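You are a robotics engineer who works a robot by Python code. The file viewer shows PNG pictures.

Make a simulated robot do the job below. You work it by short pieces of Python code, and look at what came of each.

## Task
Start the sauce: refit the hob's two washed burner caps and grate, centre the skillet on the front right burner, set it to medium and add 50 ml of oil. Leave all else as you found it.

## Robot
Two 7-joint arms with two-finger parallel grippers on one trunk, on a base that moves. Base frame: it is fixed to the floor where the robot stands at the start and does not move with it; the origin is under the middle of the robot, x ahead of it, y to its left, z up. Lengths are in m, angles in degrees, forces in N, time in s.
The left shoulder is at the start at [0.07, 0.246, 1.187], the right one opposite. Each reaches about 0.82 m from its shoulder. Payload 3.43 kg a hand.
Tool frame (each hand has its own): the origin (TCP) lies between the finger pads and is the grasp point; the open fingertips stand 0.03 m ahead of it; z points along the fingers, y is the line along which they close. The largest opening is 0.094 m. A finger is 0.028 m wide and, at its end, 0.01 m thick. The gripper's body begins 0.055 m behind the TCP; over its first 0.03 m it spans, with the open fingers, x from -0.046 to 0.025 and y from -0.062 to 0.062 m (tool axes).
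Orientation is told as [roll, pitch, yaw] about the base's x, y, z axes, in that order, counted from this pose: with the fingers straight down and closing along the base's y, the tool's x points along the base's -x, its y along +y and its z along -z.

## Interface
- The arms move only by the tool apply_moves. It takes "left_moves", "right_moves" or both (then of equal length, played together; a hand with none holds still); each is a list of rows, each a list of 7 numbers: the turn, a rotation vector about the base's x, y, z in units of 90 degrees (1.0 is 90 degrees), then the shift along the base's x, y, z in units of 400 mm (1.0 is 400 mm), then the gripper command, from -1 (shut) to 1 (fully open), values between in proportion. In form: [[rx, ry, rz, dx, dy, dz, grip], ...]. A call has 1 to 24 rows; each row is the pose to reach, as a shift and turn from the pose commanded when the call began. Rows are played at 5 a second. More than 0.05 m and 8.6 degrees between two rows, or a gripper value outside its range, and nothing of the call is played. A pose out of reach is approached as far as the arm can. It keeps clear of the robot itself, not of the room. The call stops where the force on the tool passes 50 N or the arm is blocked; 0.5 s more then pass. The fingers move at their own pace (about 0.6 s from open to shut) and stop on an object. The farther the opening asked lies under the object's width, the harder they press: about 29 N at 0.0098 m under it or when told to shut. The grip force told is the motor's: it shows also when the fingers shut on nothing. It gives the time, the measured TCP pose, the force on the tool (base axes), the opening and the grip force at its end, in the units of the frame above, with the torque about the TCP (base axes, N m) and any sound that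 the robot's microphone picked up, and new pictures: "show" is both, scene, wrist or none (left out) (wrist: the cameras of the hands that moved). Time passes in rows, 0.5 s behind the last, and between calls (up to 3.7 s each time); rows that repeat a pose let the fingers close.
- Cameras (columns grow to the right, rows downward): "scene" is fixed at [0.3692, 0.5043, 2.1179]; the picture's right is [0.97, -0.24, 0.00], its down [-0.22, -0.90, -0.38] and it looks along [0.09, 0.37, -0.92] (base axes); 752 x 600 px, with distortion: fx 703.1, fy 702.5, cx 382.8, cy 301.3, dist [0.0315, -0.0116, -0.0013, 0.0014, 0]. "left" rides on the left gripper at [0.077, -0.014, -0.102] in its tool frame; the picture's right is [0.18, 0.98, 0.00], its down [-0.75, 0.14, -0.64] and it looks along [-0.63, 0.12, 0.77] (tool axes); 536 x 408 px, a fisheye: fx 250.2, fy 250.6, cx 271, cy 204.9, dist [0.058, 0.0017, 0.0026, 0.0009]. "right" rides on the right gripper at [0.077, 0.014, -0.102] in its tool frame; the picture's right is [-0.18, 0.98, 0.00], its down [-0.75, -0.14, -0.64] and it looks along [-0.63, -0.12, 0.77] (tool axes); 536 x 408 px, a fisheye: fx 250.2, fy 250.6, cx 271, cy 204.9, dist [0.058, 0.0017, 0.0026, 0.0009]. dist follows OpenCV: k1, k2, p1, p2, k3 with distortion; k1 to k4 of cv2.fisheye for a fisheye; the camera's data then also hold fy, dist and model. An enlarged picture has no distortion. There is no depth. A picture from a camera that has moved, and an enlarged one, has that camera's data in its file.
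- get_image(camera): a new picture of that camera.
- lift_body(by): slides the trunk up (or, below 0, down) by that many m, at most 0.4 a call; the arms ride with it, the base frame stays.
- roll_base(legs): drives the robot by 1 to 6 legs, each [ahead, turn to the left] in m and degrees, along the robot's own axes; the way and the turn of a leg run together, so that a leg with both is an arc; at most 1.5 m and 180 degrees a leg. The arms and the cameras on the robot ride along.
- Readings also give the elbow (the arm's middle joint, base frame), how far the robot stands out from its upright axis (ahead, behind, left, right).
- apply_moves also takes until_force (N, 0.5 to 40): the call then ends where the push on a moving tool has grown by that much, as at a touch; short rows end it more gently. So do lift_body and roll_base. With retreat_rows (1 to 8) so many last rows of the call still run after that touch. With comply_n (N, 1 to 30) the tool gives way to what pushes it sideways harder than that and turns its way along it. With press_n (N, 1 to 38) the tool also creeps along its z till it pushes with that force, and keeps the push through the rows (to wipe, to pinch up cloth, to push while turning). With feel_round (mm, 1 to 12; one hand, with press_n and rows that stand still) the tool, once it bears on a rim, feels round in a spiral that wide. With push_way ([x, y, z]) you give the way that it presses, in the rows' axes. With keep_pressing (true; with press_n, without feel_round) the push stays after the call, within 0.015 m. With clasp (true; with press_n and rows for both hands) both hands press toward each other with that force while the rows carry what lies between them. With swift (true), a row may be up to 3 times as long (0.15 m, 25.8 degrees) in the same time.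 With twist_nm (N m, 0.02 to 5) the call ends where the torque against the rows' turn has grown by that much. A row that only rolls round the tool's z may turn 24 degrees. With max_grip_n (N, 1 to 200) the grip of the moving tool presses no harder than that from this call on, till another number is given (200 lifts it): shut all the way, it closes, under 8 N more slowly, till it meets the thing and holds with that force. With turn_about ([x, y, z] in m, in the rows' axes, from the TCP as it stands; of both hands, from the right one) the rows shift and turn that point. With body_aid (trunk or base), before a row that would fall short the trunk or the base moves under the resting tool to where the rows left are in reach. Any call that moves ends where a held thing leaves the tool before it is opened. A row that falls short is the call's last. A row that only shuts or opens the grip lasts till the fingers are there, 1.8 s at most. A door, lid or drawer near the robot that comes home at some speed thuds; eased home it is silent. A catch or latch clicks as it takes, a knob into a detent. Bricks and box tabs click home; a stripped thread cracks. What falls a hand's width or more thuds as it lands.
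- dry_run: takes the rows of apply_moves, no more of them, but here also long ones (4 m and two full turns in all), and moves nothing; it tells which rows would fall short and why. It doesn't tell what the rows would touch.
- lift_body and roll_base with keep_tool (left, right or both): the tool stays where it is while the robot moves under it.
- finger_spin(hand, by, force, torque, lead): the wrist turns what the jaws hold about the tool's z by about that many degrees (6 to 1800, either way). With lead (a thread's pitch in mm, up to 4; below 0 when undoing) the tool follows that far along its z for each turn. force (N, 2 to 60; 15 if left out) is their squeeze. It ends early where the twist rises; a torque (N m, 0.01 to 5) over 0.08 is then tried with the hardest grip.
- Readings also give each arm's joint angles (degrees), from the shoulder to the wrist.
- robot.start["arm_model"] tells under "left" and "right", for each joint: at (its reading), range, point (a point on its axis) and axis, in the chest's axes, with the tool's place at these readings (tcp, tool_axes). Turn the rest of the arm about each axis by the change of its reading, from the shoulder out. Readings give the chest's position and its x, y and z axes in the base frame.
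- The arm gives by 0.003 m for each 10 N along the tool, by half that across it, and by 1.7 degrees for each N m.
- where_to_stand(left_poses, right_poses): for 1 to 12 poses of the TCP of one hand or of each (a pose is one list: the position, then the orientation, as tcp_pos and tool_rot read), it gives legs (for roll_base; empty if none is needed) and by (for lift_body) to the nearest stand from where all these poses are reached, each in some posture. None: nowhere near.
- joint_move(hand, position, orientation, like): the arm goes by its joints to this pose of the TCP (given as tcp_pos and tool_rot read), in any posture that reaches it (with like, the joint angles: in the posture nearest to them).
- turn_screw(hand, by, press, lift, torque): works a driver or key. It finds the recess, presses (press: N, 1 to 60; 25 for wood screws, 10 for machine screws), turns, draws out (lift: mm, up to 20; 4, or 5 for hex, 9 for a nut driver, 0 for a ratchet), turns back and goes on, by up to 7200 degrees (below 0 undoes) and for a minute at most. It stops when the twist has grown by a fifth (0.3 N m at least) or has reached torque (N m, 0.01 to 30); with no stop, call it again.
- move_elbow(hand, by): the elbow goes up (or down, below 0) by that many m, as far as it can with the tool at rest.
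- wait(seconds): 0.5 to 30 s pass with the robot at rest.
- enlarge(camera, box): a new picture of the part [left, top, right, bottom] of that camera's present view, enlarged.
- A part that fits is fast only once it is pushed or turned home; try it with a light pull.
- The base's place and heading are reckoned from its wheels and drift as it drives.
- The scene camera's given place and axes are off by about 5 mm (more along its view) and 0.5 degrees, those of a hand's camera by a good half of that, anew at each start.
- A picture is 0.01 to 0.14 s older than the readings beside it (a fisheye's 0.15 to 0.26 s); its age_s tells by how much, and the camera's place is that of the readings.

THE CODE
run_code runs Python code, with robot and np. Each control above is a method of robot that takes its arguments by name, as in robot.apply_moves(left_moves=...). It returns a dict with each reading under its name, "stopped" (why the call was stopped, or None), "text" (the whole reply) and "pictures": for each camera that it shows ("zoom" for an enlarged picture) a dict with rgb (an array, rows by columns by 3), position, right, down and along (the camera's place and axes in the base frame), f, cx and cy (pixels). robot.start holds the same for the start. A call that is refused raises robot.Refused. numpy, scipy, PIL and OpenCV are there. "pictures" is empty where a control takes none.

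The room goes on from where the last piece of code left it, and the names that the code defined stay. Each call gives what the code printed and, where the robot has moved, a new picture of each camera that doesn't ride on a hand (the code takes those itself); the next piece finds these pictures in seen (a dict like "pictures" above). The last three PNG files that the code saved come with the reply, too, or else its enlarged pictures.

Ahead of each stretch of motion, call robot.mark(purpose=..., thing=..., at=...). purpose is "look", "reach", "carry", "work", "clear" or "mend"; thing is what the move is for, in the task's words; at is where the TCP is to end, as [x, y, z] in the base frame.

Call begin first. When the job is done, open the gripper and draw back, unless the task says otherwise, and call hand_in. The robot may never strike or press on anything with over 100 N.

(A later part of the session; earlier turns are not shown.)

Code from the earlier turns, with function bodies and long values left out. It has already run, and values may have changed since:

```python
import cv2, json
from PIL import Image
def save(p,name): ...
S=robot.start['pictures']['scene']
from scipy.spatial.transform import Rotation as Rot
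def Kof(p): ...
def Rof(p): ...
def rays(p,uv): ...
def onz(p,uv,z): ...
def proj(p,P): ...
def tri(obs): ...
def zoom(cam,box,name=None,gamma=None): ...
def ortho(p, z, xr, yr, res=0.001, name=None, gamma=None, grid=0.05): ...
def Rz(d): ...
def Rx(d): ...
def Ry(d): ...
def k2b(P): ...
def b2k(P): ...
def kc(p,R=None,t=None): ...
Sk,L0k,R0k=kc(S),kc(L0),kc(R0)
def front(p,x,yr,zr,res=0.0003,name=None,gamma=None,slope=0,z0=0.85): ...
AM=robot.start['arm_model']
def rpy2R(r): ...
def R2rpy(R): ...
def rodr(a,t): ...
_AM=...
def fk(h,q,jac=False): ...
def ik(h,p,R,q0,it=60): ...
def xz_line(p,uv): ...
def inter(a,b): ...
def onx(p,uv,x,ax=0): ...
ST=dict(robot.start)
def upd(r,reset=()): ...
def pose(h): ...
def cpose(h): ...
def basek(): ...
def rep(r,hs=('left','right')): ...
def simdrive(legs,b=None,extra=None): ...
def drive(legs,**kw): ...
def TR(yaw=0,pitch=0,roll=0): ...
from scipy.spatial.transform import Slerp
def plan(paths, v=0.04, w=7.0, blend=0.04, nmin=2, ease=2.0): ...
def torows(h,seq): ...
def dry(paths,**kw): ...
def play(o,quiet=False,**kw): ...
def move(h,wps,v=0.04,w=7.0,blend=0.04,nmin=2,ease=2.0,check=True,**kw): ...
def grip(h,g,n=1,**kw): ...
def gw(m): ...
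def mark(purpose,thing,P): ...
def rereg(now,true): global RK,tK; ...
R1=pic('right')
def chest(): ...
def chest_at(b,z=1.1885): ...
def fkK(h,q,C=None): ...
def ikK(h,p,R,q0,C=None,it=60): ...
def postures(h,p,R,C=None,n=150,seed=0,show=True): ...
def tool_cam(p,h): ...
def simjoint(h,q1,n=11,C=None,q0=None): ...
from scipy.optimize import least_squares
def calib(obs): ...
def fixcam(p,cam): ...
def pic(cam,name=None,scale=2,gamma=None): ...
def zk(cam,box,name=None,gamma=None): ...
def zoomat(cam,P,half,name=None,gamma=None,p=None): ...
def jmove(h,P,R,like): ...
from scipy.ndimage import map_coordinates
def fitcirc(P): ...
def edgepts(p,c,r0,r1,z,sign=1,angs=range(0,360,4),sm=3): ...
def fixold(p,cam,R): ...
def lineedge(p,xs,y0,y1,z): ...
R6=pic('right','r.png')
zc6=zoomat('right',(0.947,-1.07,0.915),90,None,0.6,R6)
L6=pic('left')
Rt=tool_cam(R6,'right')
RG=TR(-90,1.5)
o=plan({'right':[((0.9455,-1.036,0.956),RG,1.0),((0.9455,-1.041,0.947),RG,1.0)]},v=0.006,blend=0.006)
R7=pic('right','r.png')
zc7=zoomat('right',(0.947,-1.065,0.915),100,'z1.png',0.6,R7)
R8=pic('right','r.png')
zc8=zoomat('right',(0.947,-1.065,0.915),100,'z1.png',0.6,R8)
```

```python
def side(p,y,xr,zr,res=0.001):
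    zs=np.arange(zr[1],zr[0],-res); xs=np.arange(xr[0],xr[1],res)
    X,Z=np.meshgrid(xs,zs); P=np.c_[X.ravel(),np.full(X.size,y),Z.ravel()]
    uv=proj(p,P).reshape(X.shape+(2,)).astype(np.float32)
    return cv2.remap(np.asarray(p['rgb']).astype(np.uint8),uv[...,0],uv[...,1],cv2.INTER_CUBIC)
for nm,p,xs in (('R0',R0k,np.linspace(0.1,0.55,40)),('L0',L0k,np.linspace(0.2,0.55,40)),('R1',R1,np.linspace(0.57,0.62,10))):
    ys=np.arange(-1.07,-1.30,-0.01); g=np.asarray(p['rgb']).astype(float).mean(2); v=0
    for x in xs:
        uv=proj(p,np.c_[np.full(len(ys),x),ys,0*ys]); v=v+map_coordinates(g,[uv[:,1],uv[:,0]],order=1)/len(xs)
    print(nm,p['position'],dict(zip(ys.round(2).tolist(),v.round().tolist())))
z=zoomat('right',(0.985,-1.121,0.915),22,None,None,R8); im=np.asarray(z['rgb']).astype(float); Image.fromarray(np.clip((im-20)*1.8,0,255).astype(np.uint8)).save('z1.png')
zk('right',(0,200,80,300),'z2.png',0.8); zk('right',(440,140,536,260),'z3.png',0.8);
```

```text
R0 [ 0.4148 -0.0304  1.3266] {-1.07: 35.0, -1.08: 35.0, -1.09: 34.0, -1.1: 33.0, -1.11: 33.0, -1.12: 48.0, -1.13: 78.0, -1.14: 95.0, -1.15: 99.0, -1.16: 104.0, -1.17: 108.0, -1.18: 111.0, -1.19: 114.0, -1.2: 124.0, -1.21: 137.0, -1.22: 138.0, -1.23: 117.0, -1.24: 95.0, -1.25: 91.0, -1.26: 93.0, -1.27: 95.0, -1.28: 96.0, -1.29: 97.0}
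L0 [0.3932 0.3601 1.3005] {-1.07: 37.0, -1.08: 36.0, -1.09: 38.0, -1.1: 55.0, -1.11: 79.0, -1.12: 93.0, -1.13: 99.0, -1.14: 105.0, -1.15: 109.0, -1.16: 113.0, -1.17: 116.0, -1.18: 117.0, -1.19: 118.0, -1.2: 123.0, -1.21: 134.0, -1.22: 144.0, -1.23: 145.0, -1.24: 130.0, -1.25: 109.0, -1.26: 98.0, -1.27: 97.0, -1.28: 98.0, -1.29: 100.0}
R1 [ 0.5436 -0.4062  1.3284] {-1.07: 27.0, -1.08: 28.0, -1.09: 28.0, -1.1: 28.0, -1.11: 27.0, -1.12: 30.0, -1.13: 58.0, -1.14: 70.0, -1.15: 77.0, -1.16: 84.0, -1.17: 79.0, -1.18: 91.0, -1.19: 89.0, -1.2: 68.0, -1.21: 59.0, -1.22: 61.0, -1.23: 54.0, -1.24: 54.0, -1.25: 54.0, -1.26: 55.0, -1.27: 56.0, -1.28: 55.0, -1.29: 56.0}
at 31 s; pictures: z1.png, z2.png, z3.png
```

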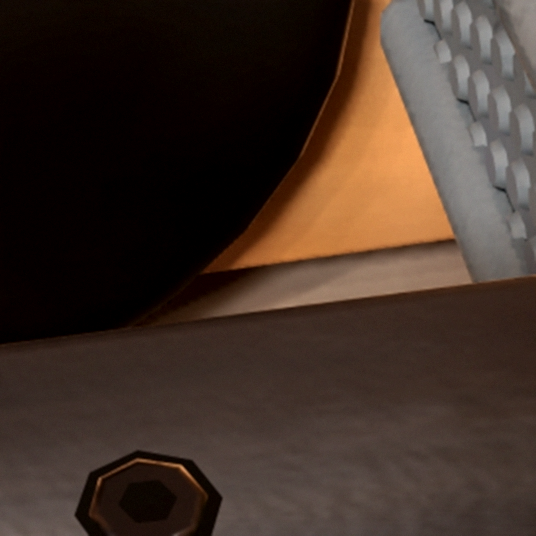

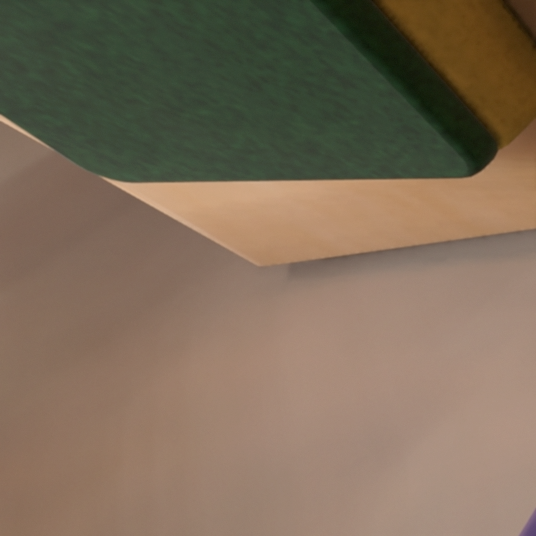

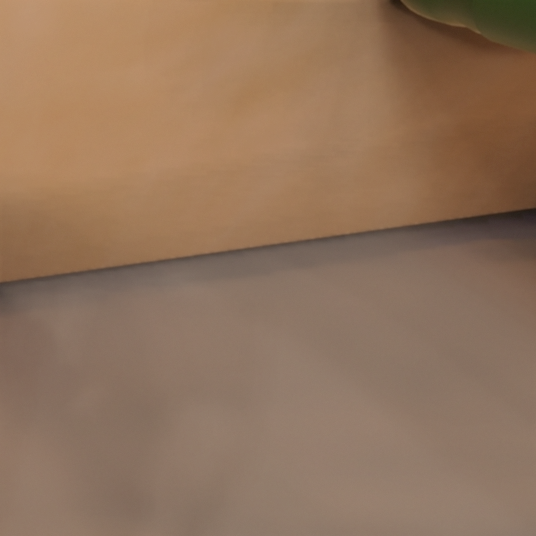

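```python
mark('mend','large burner cap',(0.945,-1.083,0.944))
r=move('right',[((0.945,-1.083,0.9443),TR(-90,0))],v=0.003,blend=0.002,ease=1,until_force=12)
R8=pic('right','r.png'); zc8=zoomat('right',(0.947,-1.085,0.915),100,'z1.png',0.6,R8)
ortho(zc8,0.916,(0.86,1.03),(-1.18,-0.98),0.0002,'o2.png',0.6,0.02);
```

```text
dry 9 rows: every row is in reach
t 32.2 stopped: stopped in row 5 (right hand): the force on the tool changed by as much as was asked; the commanded pose now lies on the row's line, as far along as the tool got | base K [ 0.2358 -0.6877 29.3669] chest z 1.188
  * right joints allow a turn about the tool's z of [100.0, -290.0]
  * stops so far 1
  * stopped in row 5 (right hand) the force on the tool changed by as much as was asked; the commanded pose now lies on the row's line, as far along as the tool got
  right K [ 0.9448 -1.0652  0.9453] rpy [  0.1   1.  -90.4] F [-0.11  5.19  2.2 ] M [ 0.111 -0.132 -0.01 ] gap 0.0941 gf 0.2
     q [124.0, 35.5, -37.5, 62.5, 36.9, -67.1, 79.1] elbow [ 0.6807 -0.9323  1.296 ]
at 32 s; pictures: scene, r.png, z1.png, o2.png
```

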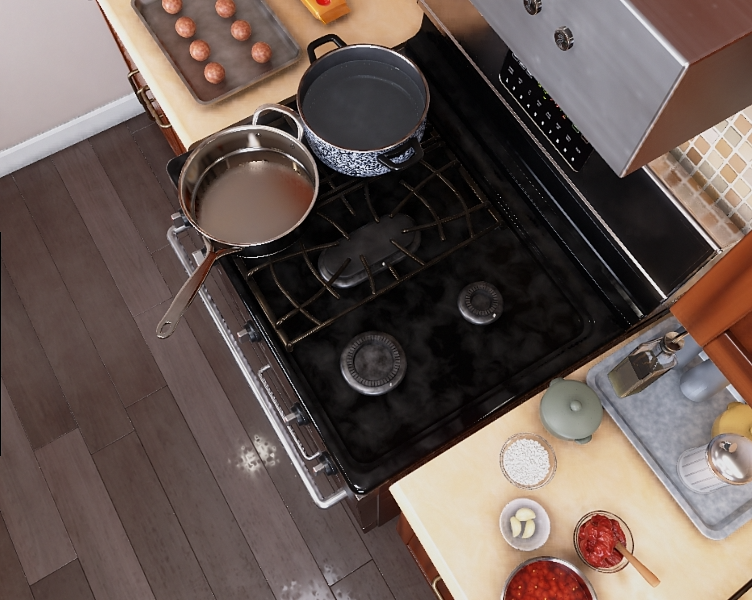

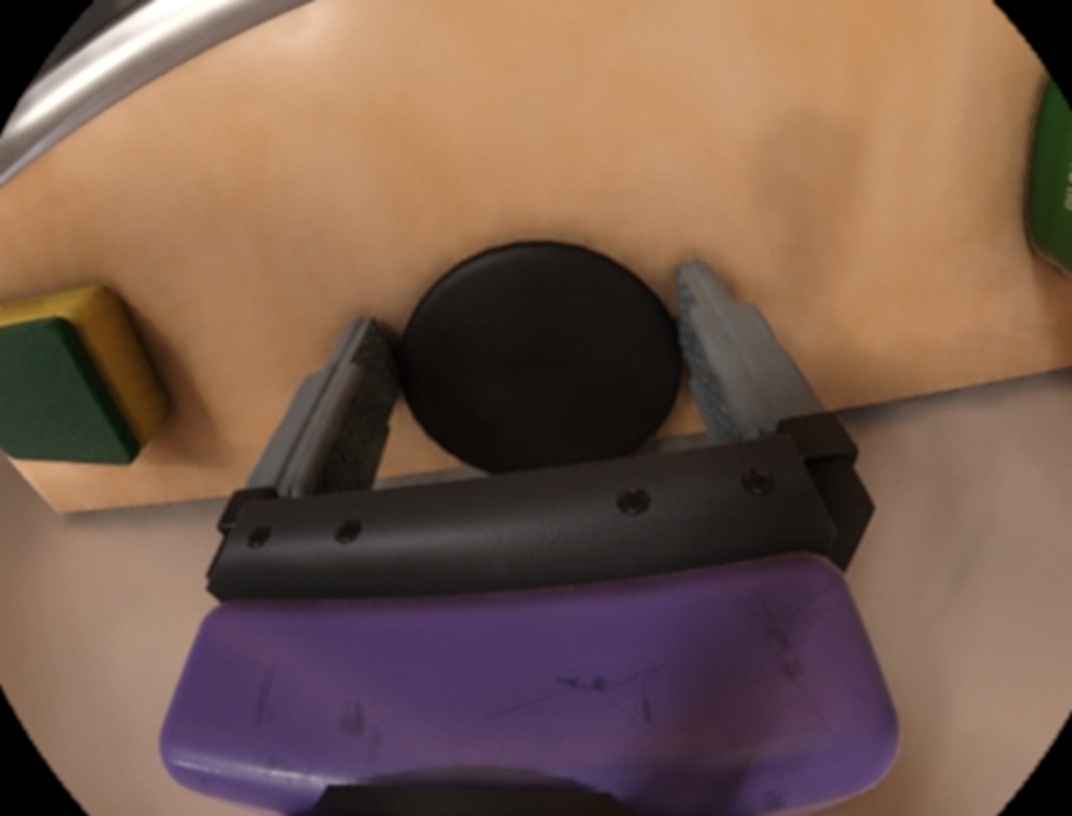

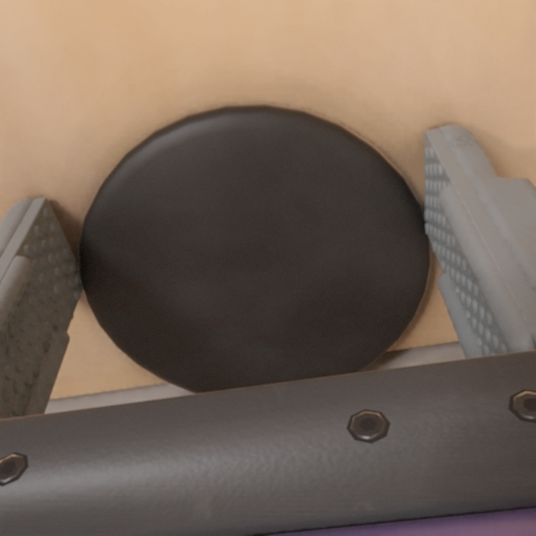

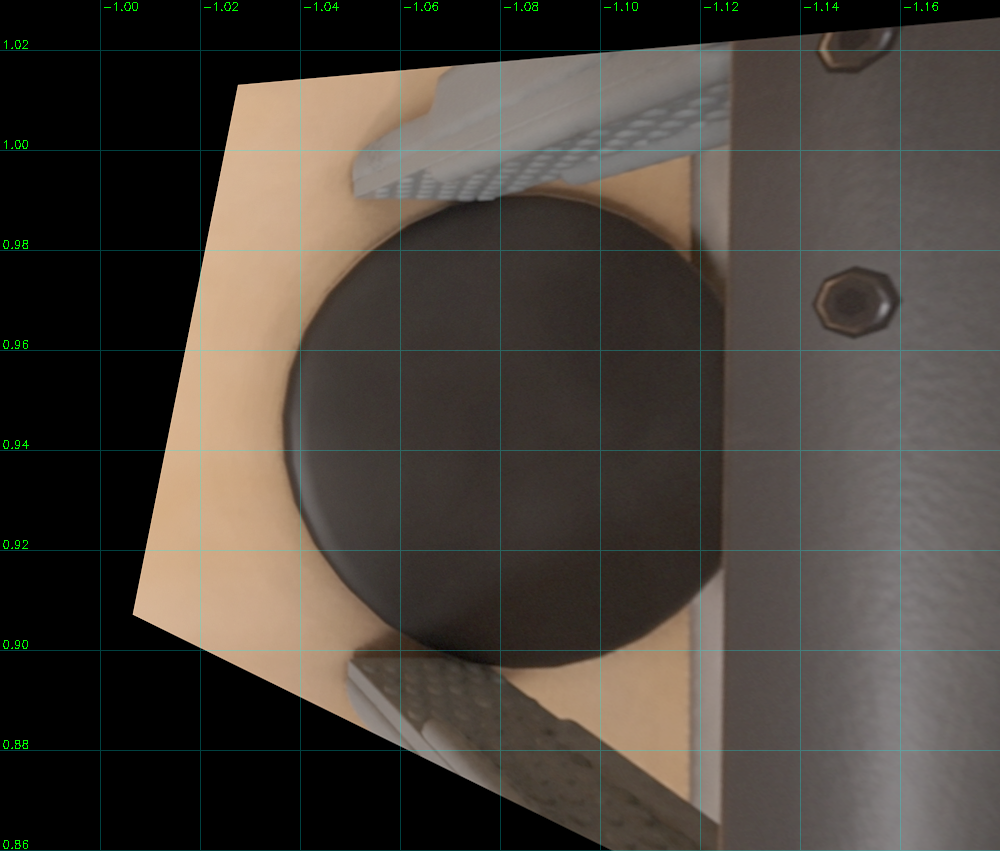

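```python
mark('mend','large burner cap',(0.945,-1.066,0.944))
p=np.array([0.9449,-1.0668,0.9432])
r=play({'right':[(p,TR(-90,0.5),1.0),(p,TR(-90,0.5),-1.0)]},max_grip_n=12)
R9=pic('right')
mark('carry','large burner cap',(0.69,0.69,0.97))
o=plan({'right':[((0.945,-1.062,0.946),TR(-90,0.5)),((0.945,-1.059,0.953),TR(-90,0.5))]},v=0.003,blend=0.002)
r=play(o)
R10=pic('right'); zc9=zoomat('right',(0.947,-1.08,0.925),100,'z1.png',0.6,R10)
def cmp(*ps,box=(160,110,380,260),name='c.png',s=3,g=0.6):
    Image.fromarray(cv2.resize((255*(np.vstack([np.asarray(p['rgb'])[box[1]:box[3],box[0]:box[2]] for p in ps])/255.)**g).astype(np.uint8),None,fx=s,fy=s,interpolation=cv2.INTER_CUBIC)).save(name)
cmp(R9,R10)
```

```text
t 32.8 stopped: None | base K [ 0.2358 -0.6877 29.3669] chest z 1.1875
  * right joints allow a turn about the tool's z of [100.0, -290.0]
  * stops so far 1
  right K [ 0.9447 -1.0646  0.945 ] rpy [  0.1  -0.1 -90. ] F [-2.07  5.59  5.5 ] M [ 0.077 -0.02  -0.12 ] gap 0.0939 gf 11.2
     q [123.6, 34.9, -37.7, 62.8, 36.4, -66.4, 79.0] elbow [ 0.681  -0.9302  1.2943]
t 34.6 stopped: None | base K [ 0.2359 -0.6876 29.3669] chest z 1.1882
  * right joints allow a turn about the tool's z of [100.0, -290.0]
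  * stops so far 1
  right K [ 0.9455 -1.0579  0.9514] rpy [ -0.2  -0.1 -89.8] F [ 0.24  0.14 -1.6 ] M [ 0.014 -0.024  0.02 ] gap 0.0939 gf 10.7
     q [124.8, 33.5, -38.2, 63.9, 36.2, -66.8, 79.7] elbow [ 0.6811 -0.9242  1.3005]
at 35 s; pictures: scene, z1.png, c.png
```

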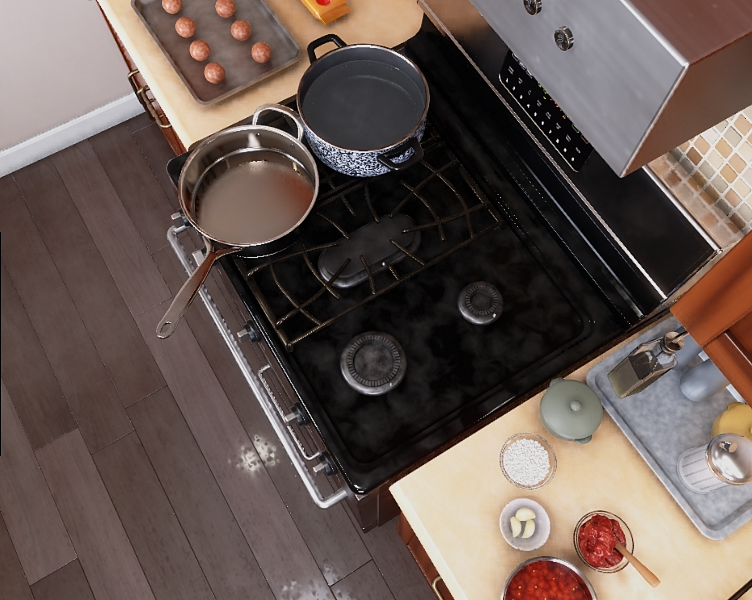

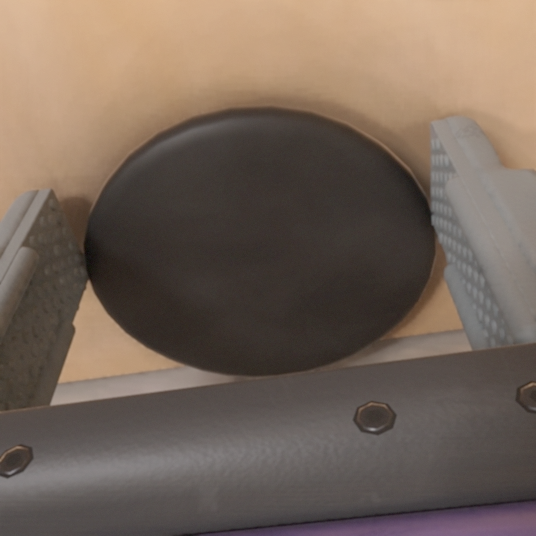

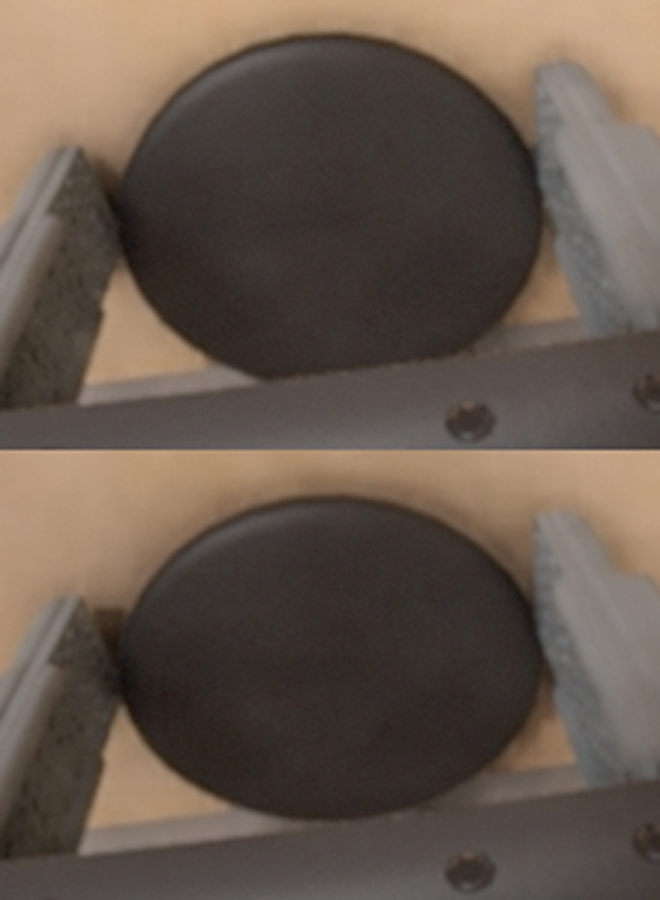

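```python
mark('mend','large burner cap',(0.945,-1.076,0.944))
o=plan({'right':[((0.945,-1.061,0.9455),TR(-90,0)),((0.945,-1.0645,0.9445),TR(-90,0))]},v=0.004,blend=0.002,ease=1)
o['right'].append((o['right'][-1][0],TR(-90,0),1.0))
r=play(o)
r=move('right',[((0.945,-1.082,0.9443),TR(-90,-1.0))],v=0.003,blend=0.002,ease=1,until_force=36)
R8=pic('right'); zc8=zoomat('right',(0.947,-1.085,0.915),100,'z1.png',0.6,R8)
ortho(zc8,0.916,(0.86,1.03),(-1.18,-0.98),0.0002,'o2.png',0.6,0.02);
```

```text
t 36.4 stopped: None | base K [ 0.2359 -0.6876 29.4669] chest z 1.188
  * right joints allow a turn about the tool's z of [100.0, -290.0]
  * stops so far 1
  right K [ 0.944  -1.0634  0.9429] rpy [ -0.   -0.5 -89.8] F [-0.33  4.73  4.1 ] M [ 0.105  0.045 -0.03 ] gap 0.0941 gf 0.3
     q [123.6, 34.4, -37.9, 63.1, 36.1, -66.2, 79.1] elbow [ 0.6821 -0.9248  1.2944]
dry 8 rows: every row is in reach
t 38.1 stopped: None | base K [ 0.2359 -0.6876 29.4669] chest z 1.1874
  * right joints allow a turn about the tool's z of [100.0, -290.0]
  * stops so far 1
  right K [ 0.9454 -1.0658  0.9457] rpy [ -0.2   0.1 -90.2] F [-7.83 32.17  1.4 ] M [ 0.951  0.086 -0.36 ] gap 0.0943 gf 0.5
     q [123.0, 36.2, -37.5, 61.1, 36.6, -67.7, 79.3] elbow [ 0.6819 -0.9375  1.2906]
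at 38 s; pictures: scene, z1.png, o2.png
```

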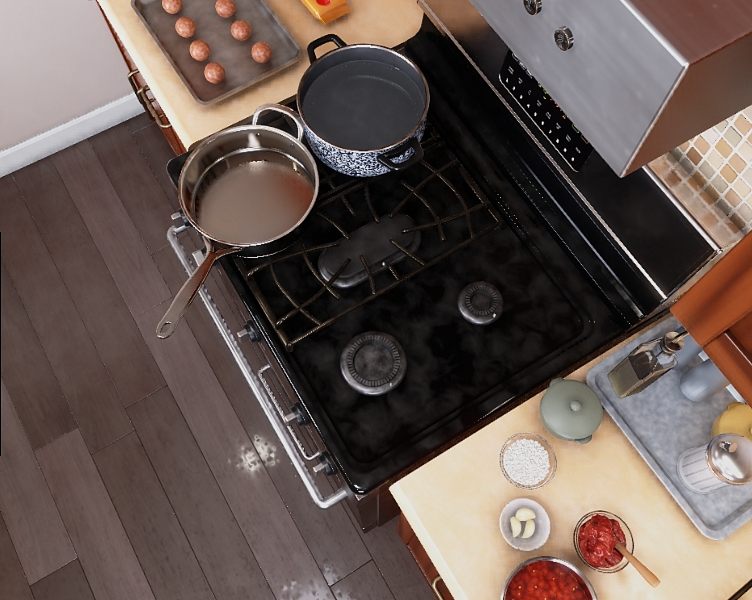

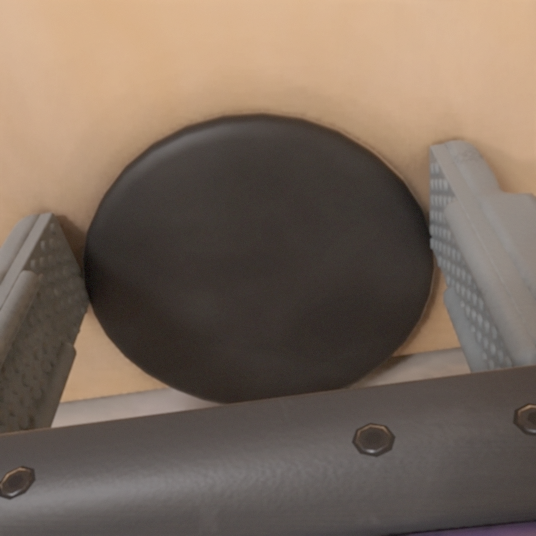

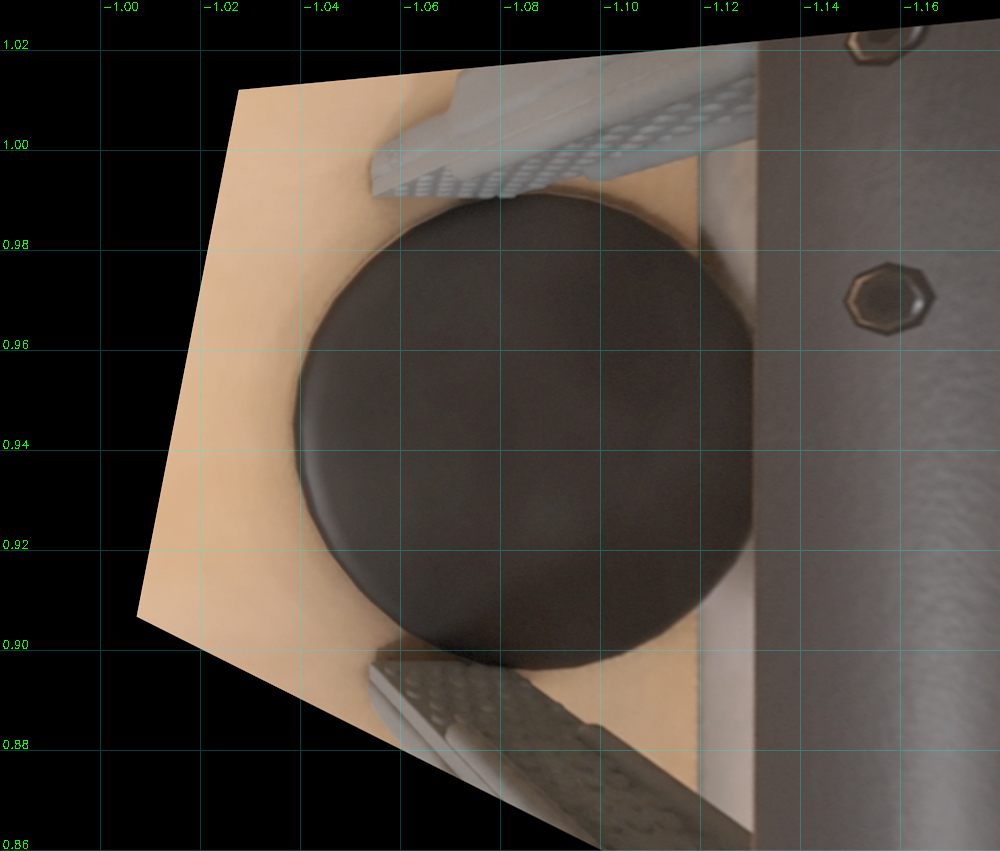

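```python
mark('carry','large burner cap',(0.69,0.69,0.97))
o=plan({'right':[((0.945,-1.065,0.9450),TR(-90,0),-1),((0.945,-1.060,0.9465),TR(-90,0)),((0.945,-1.052,0.953),TR(-90,0))]},v=0.004,blend=0.002,ease=1)
o['right']=[(p,R,-1.0) for p,R,g in o['right']]
r=play(o,max_grip_n=25)
R10=pic('right'); zc9=zoomat('right',(0.947,-1.07,0.925),100,'z1.png',0.6,R10)
cmp(R8,R10)
```

```text
t 40.6 stopped: None | base K [ 0.2358 -0.6876 29.3669] chest z 1.1885
  * right joints allow a turn about the tool's z of [100.0, -290.0]
  * stops so far 1
  right K [ 0.9454 -1.0517  0.9533] rpy [  0.   -0.7 -89.6] F [-0.51  0.03 -2.1 ] M [0.002 0.01  0.01 ] gap 0.0941 gf 23.1
     q [125.0, 32.3, -38.0, 65.1, 35.7, -65.8, 79.9] elbow [ 0.6819 -0.9206  1.3057]
at 41 s; pictures: scene, z1.png, c.png
```

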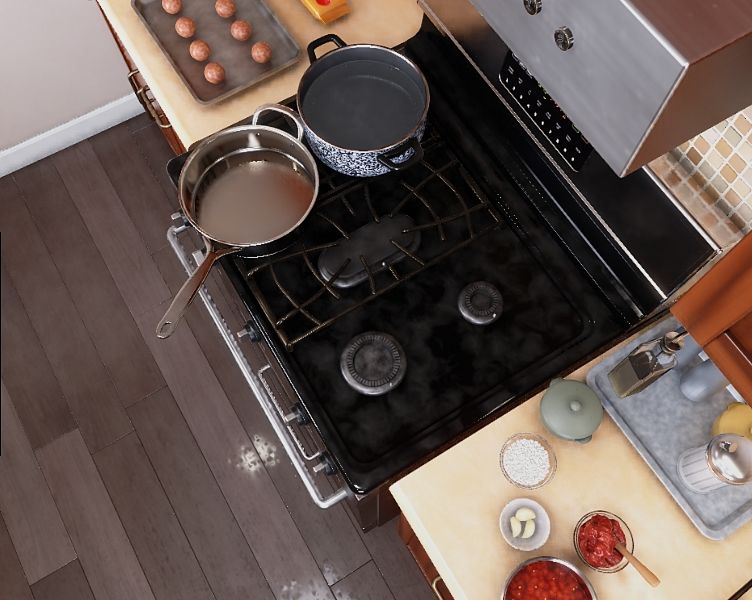

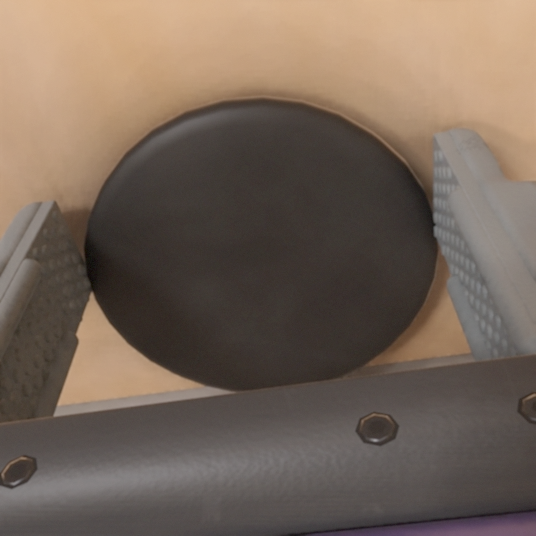

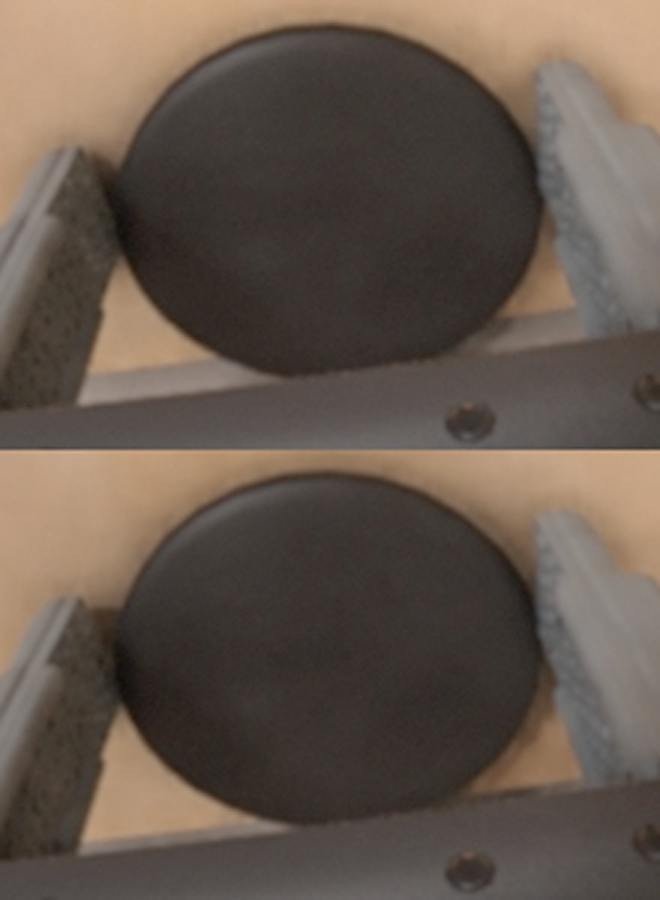

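```python
def captool(h='right'):
    p=pic(h); z=tool_cam(zk(h,(180,100,360,260)),h)
    E=edgepts(z,(-0.017,0),0.040,0.054,0.027,angs=list(range(-65,66,3))+list(range(105,150,3))+list(range(210,256,3)))
    return p,z,E
def fitcap(z,E,r=0.0477):
    d=rays(z,E);o=z['position']
    def f(x):
        n=np.array([x[3],x[4],1.]);n/=np.linalg.norm(n); P=o+d*(((x[:3]-o)@n)/(d@n))[:,None]; return np.r_[(np.linalg.norm(P-x[:3],axis=1)-r)/2e-4,x[4]/0.01]
    s=least_squares(f,[-0.017,0,0.027,0,0],loss='soft_l1'); return s.x[:3],np.degrees(s.x[3:])
p,z,E=captool(); print(fitcap(z,E))
r=move('right',[((0.93,-1.0,0.975),TR(-85,0))],v=0.008)
R11,z,E=captool(); print(fitcap(z,E)); cmp(R10,R11)
```

```text
(array([-0.0188, -0.0009,  0.0325]), array([-1.033 , -0.1666]))
dry 10 rows: every row is in reach
t 43.1 stopped: None | base K [ 0.2358 -0.6876 29.3669] chest z 1.1885
  * right joints allow a turn about the tool's z of [100.0, -300.0]
  * stops so far 1
  right K [ 0.9304 -0.9998  0.9731] rpy [ -0.1  -0.6 -85. ] F [-0.17 -0.27 -3.1 ] M [ 0.068 -0.017  0.02 ] gap 0.0941 gf 23.8
     q [131.4, 24.2, -38.2, 76.5, 34.1, -62.2, 78.0] elbow [ 0.6652 -0.8867  1.3376]
(array([-0.0187,  0.0007,  0.0301]), array([-1.264 , -0.0482]))
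at 43 s; pictures: scene, c.png
```

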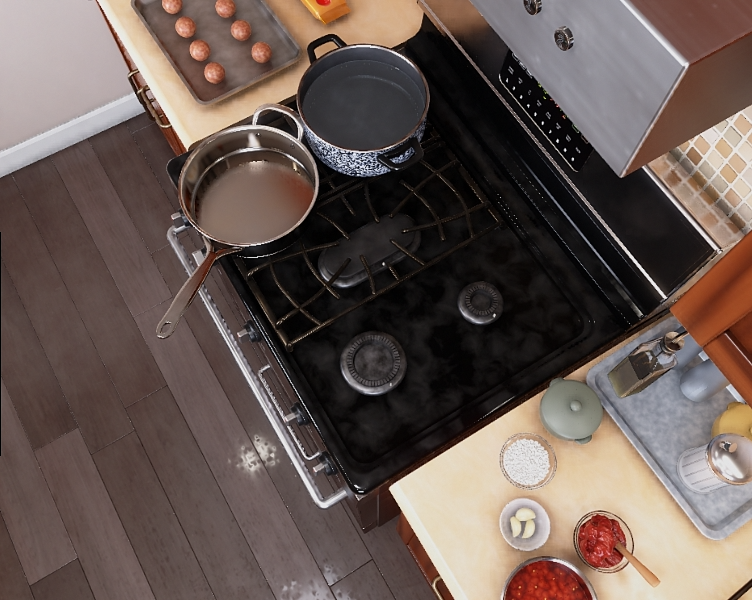

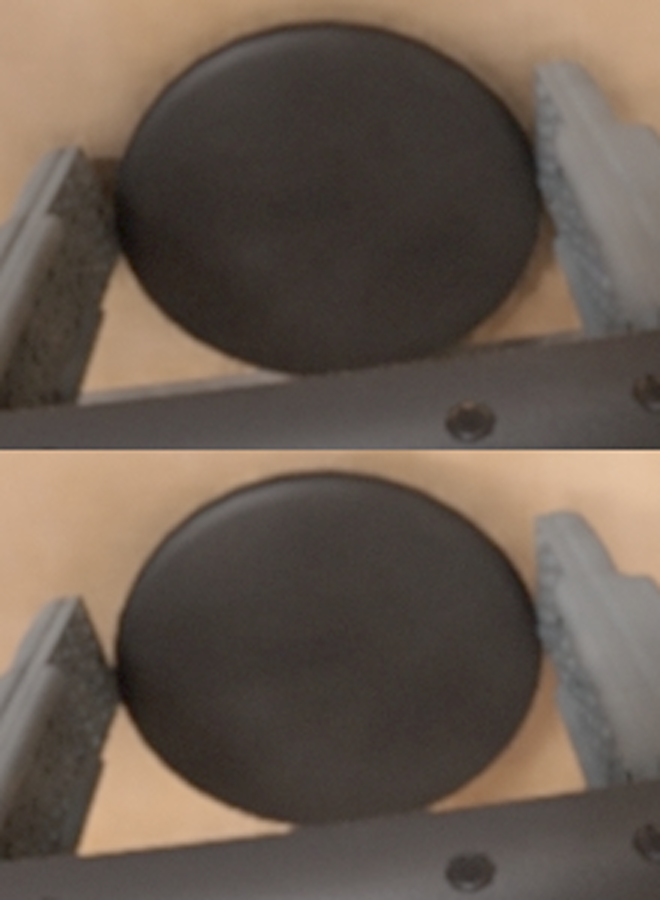

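```python
def simrows(h,seq,q0=None,C=None,show=3):
    q=np.array(ST[h+'_joint angles'] if q0 is None else q0,float); out=[]
    for i,(p,R,g) in enumerate(seq):
        q,e=ikK(h,p,R,q,C); pts=fkK(h,q,C)[2]; out.append((q,pts,e))
        if show and (i%show==0 or i==len(seq)-1): print(i,np.round(p,3),'q',q.round(0),'elbow',pts[3].round(3),'wrist',pts[5].round(3),'e %.3f'%e)
    return out
def lin(wps,n=12):
    seq=[]
    for a,b in zip(wps[:-1],wps[1:]):
        sl=Slerp([0,1],Rot.from_matrix([a[1],b[1]]))
        for s in np.linspace(0,1,n+1)[1:]: seq.append((np.array(a[0])*(1-s)+np.array(b[0])*s,sl(s).as_matrix(),0))
    return seq
simrows('right',lin([((0.6191,-0.3809,1.2262),TR(28.9)),((0.7381,-0.7862,1.135),TR(-46.2))]),[140.4,-11.0,54.7,57.6,9.2,-108.9,86.1]);
print(); simrows('right',lin([((0.9354,-1.0003,1.0708),TR(-90)),((0.945,-1.065,0.945),TR(-90)),pose('right')],4),[139.3,20.4,-43.3,72.8,38.3,-77.4,88.7]); print(ST['right_joint angles'])
print(); o=plan({'right':[((0.77,-0.92,0.99),TR(-60))]},v=0.025); simrows('right',o['right']);
```

```text
0 [ 0.629 -0.415  1.219] q [ 145.   -4.   53.   69.    7. -102.   89.] elbow [ 0.556 -0.742  1.412] wrist [ 0.629 -0.415  1.409] e 0.000
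3 [ 0.659 -0.516  1.196] q [155.  11.  44.  94.   2. -90.  97.] elbow [ 0.558 -0.831  1.442] wrist [ 0.659 -0.516  1.386] e 0.000
6 [ 0.689 -0.617  1.173] q [166.  22.  31. 110.  -3. -84. 105.] elbow [ 0.545 -0.909  1.448] wrist [ 0.688 -0.617  1.363] e 0.000
9 [ 0.718 -0.719  1.15 ] q [167.  50.  29. 120. -21. -97. 133.] elbow [ 0.583 -1.024  1.374] wrist [ 0.718 -0.719  1.34 ] e 0.000
11 [ 0.738 -0.786  1.135] q [ 167.   73.   31.  122.  -27. -118.  155.] elbow [ 0.592 -1.085  1.28 ] wrist [ 0.738 -0.786  1.325] e 0.000

0 [ 0.938 -1.016  1.039] q [136.  23. -43.  72.  38. -73.  85.] elbow [ 0.654 -0.893  1.359] wrist [ 0.938 -1.016  1.229] e 0.000
3 [ 0.945 -1.065  0.945] q [124.  34. -38.  63.  37. -66.  78.] elbow [ 0.684 -0.928  1.296] wrist [ 0.945 -1.065  1.135] e 0.000
6 [ 0.934 -1.016  0.966] q [129.  26. -39.  74.  36. -63.  77.] elbow [ 0.673 -0.895  1.33 ] wrist [ 0.934 -1.015  1.156] e 0.000
7 [ 0.93  -1.     0.973] q [131.  24. -39.  77.  36. -62.  77.] elbow [ 0.668 -0.885  1.339] wrist [ 0.931 -0.998  1.163] e 0.000
[131.4, 24.2, -38.2, 76.5, 34.1, -62.2, 78.0]

0 [ 0.925 -0.997  0.975] q [133.  24. -38.  78.  34. -62.  77.] elbow [ 0.664 -0.889  1.346] wrist [ 0.925 -0.997  1.165] e 0.000
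3 [ 0.87  -0.97   0.981] q [142.  18. -39.  96.  30. -52.  66.] elbow [ 0.632 -0.874  1.387] wrist [ 0.87  -0.97   1.171] e 0.000
6 [ 0.81  -0.94   0.986] q [151.  12. -38. 113.  26. -44.  56.] elbow [ 0.594 -0.863  1.421] wrist [ 0.81  -0.94   1.176] e 0.000
9 [ 0.77 -0.92  0.99] q [157.   8. -37. 123.  24. -40.  51.] elbow [ 0.567 -0.857  1.439] wrist [ 0.77 -0.92  1.18] e 0.000
at 43 s; pictures: none, as the robot has not moved
```

```python
for h in _AM: _AM[h]['rg']=np.array(AM[h]['range'])+np.array([[8,-9],[6,-6],[6,-6],[2,-4],[6,-6],[6,-6],[6,-6]])
for P,R in [((0.78,-0.92,1.03),TR(-60)),((0.79,-0.87,1.03),TR(-50)),((0.79,-0.87,1.03),TR(-90))]:
    print(); o=plan({'right':[(P,R)]},v=0.025); simrows('right',o['right']);
C=chest_at((0.245,0.30,84))
print('right at burner')
for yaw in (-30,0,30,60):
    q,e=ikK('right',(0.68,0.68,0.97),TR(yaw),[157,8,-37,123,24,-40,51],C); print(yaw,q.round(0),e,fkK('right',q,C)[2][3])
print('left at burner'); postures('left',(0.665,0.68,0.96),TR(20,-60),C,n=60);
```

```text
0 [ 0.925 -0.997  0.977] q [133.  24. -38.  78.  34. -62.  77.] elbow [ 0.663 -0.889  1.347] wrist [ 0.925 -0.997  1.167] e 0.000
3 [ 0.874 -0.97   0.996] q [143.  17. -40.  95.  30. -55.  67.] elbow [ 0.627 -0.873  1.392] wrist [ 0.874 -0.97   1.186] e 0.000
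6 [ 0.818 -0.94   1.016] q [154.  10. -39. 111.  27. -50.  59.] elbow [ 0.581 -0.859  1.43 ] wrist [ 0.818 -0.94   1.206] e 0.000
9 [ 0.78 -0.92  1.03] q [159.   4. -39. 120.  28. -49.  53.] elbow [ 0.547 -0.842  1.449] wrist [ 0.78 -0.92  1.22] e 0.000

0 [ 0.926 -0.996  0.977] q [133.  24. -38.  78.  34. -62.  77.] elbow [ 0.663 -0.888  1.347] wrist [ 0.926 -0.996  1.167] e 0.000
3 [ 0.878 -0.951  0.996] q [143.  16. -37.  95.  30. -55.  66.] elbow [ 0.627 -0.866  1.392] wrist [ 0.878 -0.951  1.186] e 0.000
6 [ 0.825 -0.902  1.016] q [153.   8. -34. 110.  26. -50.  58.] elbow [ 0.581 -0.846  1.43 ] wrist [ 0.825 -0.902  1.206] e 0.000
9 [ 0.79 -0.87  1.03] q [159.   3. -30. 119.  24. -49.  54.] elbow [ 0.546 -0.836  1.448] wrist [ 0.79 -0.87  1.22] e 0.000

0 [ 0.926 -0.996  0.977] q [133.  24. -38.  78.  34. -62.  78.] elbow [ 0.663 -0.888  1.346] wrist [ 0.926 -0.996  1.167] e 0.000
3 [ 0.878 -0.951  0.996] q [141.  14. -39.  95.  34. -56.  78.] elbow [ 0.629 -0.855  1.39 ] wrist [ 0.878 -0.951  1.186] e 0.000
6 [ 0.825 -0.902  1.016] q [149.   4. -37. 110.  36. -52.  81.] elbow [ 0.583 -0.82   1.424] wrist [ 0.825 -0.902  1.206] e 0.000
9 [ 0.79 -0.87  1.03] q [155.  -3. -34. 119.  37. -52.  85.] elbow [ 0.547 -0.799  1.44 ] wrist [ 0.79 -0.87  1.22] e 0.000
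right at burner
-30 [146.  -2. -26. 116.  39. -43.  81.] 8.335588764144675e-05 [0.5189 0.5283 1.4126]
0 [148.   3. -23. 116.  27. -40.  59.] 1.7598496991790747e-06 [0.5443 0.5151 1.4191]
30 [150.   9. -21. 116.  15. -39.  37.] 5.863374112243424e-07 [0.569  0.502  1.4221]
60 [152.  15. -18. 116.   3. -39.  17.] 7.901612670404701e-07 [0.5948 0.488  1.4219]
left at burner
at 43 s; pictures: none, as the robot has not moved
```

```python
print(C, _AM['left']['rg'].tolist())
q,e=ikK('left',(0.665,0.68,0.96),TR(20,-60),ST['left_joint angles'],C); print(q,e,fkK('left',q,C))
print(len(postures('left',(0.665,0.68,0.96),TR(20,-60),C,n=60)))
```

```text
(array([0.245 , 0.3   , 1.1885]), array([[ 0.1045, -0.9945,  0.    ],
       [ 0.9945,  0.1045,  0.    ],
       [ 0.    ,  0.    ,  1.    ]])) [[-58.0, 161.0], [-17.0, 141.0], [-141.0, 141.0], [4.0, 140.0], [-158.0, 158.0], [-158.0, 158.0], [-166.0, 166.0]]
[ 126.2602  -15.       47.5592   99.1872  156.      -29.1104 -164.    ] 0.17554091645541323 (array([0.5365, 0.6893, 1.0256]), array([[-0.2977, -0.3146,  0.9013],
       [-0.4063,  0.8961,  0.1786],
       [-0.8639, -0.313 , -0.3946]]), array([[0.0764, 0.388 , 1.1886],
       [0.0076, 0.3952, 1.1886],
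       [0.037 , 0.4601, 1.2383],
       [0.1275, 0.6167, 1.3346],
       [0.2127, 0.6444, 1.269 ],
       [0.3653, 0.6552, 1.1007],
       [0.4149, 0.6651, 1.0789]]))
0
at 43 s; pictures: none, as the robot has not moved
```

```python
def TRr(yaw,pitch,spin): return TR(yaw,pitch)@Rz(spin)
def best(h,P,R,C,seeds):
    b=None
    for s in seeds:
        q,e=ikK(h,P,R,s,C,it=80)
        if b is None or e<b[1]-1e-4: b=(q,e)
    return b
for b in [(0.25,0.42,50),(0.24,0.40,55),(0.24,0.38,62),(0.22,0.42,50)]:
    C=chest_at(b); print(b)
    for nm,h,P,R in [('front','right',(0.71,0.69,0.97),TR(175)),('rear','right',(0.912,0.69,0.97),TR(40)),('small','right',(0.677,0.025,0.944),TR(0)),('gsrc','right',(0.98,0.0,0.96),TR(-90)),('gdst','right',(0.81,0.68,0.97),TR(-90)),('press','left',(0.665,0.69,0.965),TRr(0,-55,90)),('press','left',(0.665,0.69,0.965),TRr(0,-55,-90))]:
        q,e=best(h,P,R,C,[[140,20,-20,90,10,-50,40],[140,60,0,90,10,-70,40]] if h=='right' else [ST['left_joint angles'],[140,-10,30,90,0,-50,0]])
        print('  ',nm,q.round(0),round(e,4),fkK(h,q,C)[2][3].round(2))
```

```text
(0.25, 0.42, 50)
   front [132.  25.  31. 102. -35. -61. -65.] 0.0 [0.71 0.41 1.35]
   rear [120.  13.   4.  60.   8. -70.  26.] 0.0 [0.7  0.47 1.3 ]
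   small [ 159.   37. -103.  123.   63.  -43.  -86.] 0.0001 [0.68 0.24 1.39]
   gsrc [153.  64. -71.  51.  32. -74.  74.] 0.0001 [0.73 0.18 1.28]
   gdst [132. -15. -17.  88.  45. -58. 135.] 0.0001 [0.58 0.53 1.36]
   press [ 115.    1.   50.  106.    9.   36. -164.] 0.0 [0.29 0.83 1.29]
   press [116.   0.  49. 106.   8.  36.  18.] 0.0 [0.3  0.82 1.3 ]
(0.24, 0.4, 55)
   front [134.  28.  27. 102. -35. -61. -65.] 0.0 [0.7  0.41 1.35]
   rear [120.  17.   1.  60.   8. -70.  26.] 0.0001 [0.7  0.47 1.3 ]
   small [ 159.   40. -107.  122.   67.  -46.  -87.] 0.0 [0.69 0.25 1.38]
   gsrc [159.  66. -82.  50.  36. -75.  73.] 0.0 [0.73 0.19 1.27]
   gdst [133.  -5. -15.  88.  34. -56. 140.] 0.0001 [0.6  0.52 1.36]
   press [ 113.   -4.   51.   98.   12.   28. -164.] 0.0001 [0.27 0.8  1.28]
   press [113.  -4.  50.  98.  12.  28.  17.] 0.0 [0.27 0.79 1.29]
(0.24, 0.38, 62)
   front [139.  34.  20. 106. -37. -60. -64.] 0.0 [0.71 0.42 1.36]
   rear [125.  23.  -4.  65.   7. -67.  25.] 0.0 [0.7  0.48 1.32]
   small [ 159.   46. -116.  122.   76.  -52.  -92.] 0.0 [0.72 0.27 1.36]
   gsrc [159.  69. -99.  51.  54. -78.  66.] 0.0 [0.75 0.22 1.26]
   gdst [132.  -7. -25.  92.  47. -57. 133.] 0.0 [0.58 0.54 1.36]
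   press [ 112.  -11.   51.   89.   15.   19. -164.] 0.0 [0.25 0.76 1.27]
   press [111. -11.  51.  89.  15.  19.  15.] 0.0001 [0.25 0.76 1.27]
(0.22, 0.42, 50)
   front [130.  26.  30.  98. -35. -63. -69.] 0.0 [0.68 0.41 1.34]
   rear [114.  15.   5.  49.  10. -77.  25.] 0.0001 [0.68 0.48 1.28]
   small [159.  37. -99. 119.  59. -43. -78.] 0.0 [0.65 0.24 1.39]
   gsrc [143.  72. -58.  34.  30. -84.  82.] 0.0001 [0.7  0.17 1.23]
   gdst [128. -12. -19.  82.  46. -62. 135.] 0.0 [0.57 0.53 1.34]
   press [ 114.   -3.   50.   99.   13.   32. -164.] 0.0001 [0.28 0.81 1.29]
   press [115.  -5.  48.  99.  12.  31.  20.] 0.0 [0.28 0.81 1.29]
at 43 s; pictures: none, as the robot has not moved
```

```python
mark('carry','large burner cap',(0.69,0.69,0.97))
o=plan({'right':[((0.78,-0.88,1.03),TR(-30))]},v=0.025,w=6); simrows('right',o['right']); r=play(o)
R12=pic('right','r.png'); cmp(R11,R12)
legs=[[0,66],[0.80,-8]]
simdrive(legs);
```

```text
0 [ 0.926 -0.997  0.976] q [133.  24. -38.  78.  34. -62.  76.] elbow [ 0.664 -0.889  1.346] wrist [ 0.926 -0.997  1.166] e 0.000
3 [ 0.885 -0.964  0.991] q [142.  18. -38.  93.  29. -56.  62.] elbow [ 0.633 -0.876  1.386] wrist [ 0.885 -0.964  1.182] e 0.000
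6 [ 0.84  -0.928  1.008] q [151.  13. -35. 106.  23. -51.  50.] elbow [ 0.596 -0.867  1.42 ] wrist [ 0.84  -0.928  1.198] e 0.000
9 [ 0.795 -0.892  1.024] q [159.   7. -32. 117.  21. -48.  38.] elbow [ 0.555 -0.854  1.446] wrist [ 0.795 -0.892  1.215] e 0.000
11 [ 0.78 -0.88  1.03] q [159.   1. -33. 121.  29. -49.  28.] elbow [ 0.541 -0.827  1.45 ] wrist [ 0.78 -0.88  1.22] e 0.000
t 45.9 stopped: None | base K [ 0.2358 -0.6876 29.3669] chest z 1.1885
  * right joints allow a turn about the tool's z of [160.0, -230.0]
  * stops so far 1
  right K [ 0.7794 -0.8802  1.0284] rpy [ -0.2  -0.9 -30. ] F [ 0.08  1.12 -1.6 ] M [0.044 0.009 0.02 ] gap 0.0941 gf 23.3
     q [162.7, 6.9, -29.9, 121.2, 15.8, -46.2, 37.5] elbow [ 0.5383 -0.8615  1.4551]
leg end [ 0.2358 -0.6876 95.3669]
leg end [ 0.2168  0.1115 87.3669]
left min [-0.2717 -0.3868] max [0.2993 0.4794] end [-0.2396  0.4794]
left_el min [-0.0143 -0.5669] max [0.2472 0.2638] end [0.0002 0.2638]
right min [ 0.6315 -0.8739] max [0.8125 0.4704] end [0.6681 0.4704]
right_el min [ 0.5077 -0.858 ] max [0.5847 0.2759] end [0.5245 0.2759]
rsh min [ 0.4195 -0.8656] max [0.4916 0.1701] end [0.4657 0.1701]
lsh min [-0.0357 -0.6409] max [0.1733 0.1927] end [-0.0258  0.1927]
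c min [ 0.2107 -0.6876] max [0.2358 0.1115] end [0.2168 0.1115]
at 46 s; pictures: scene, r.png, c.png
```

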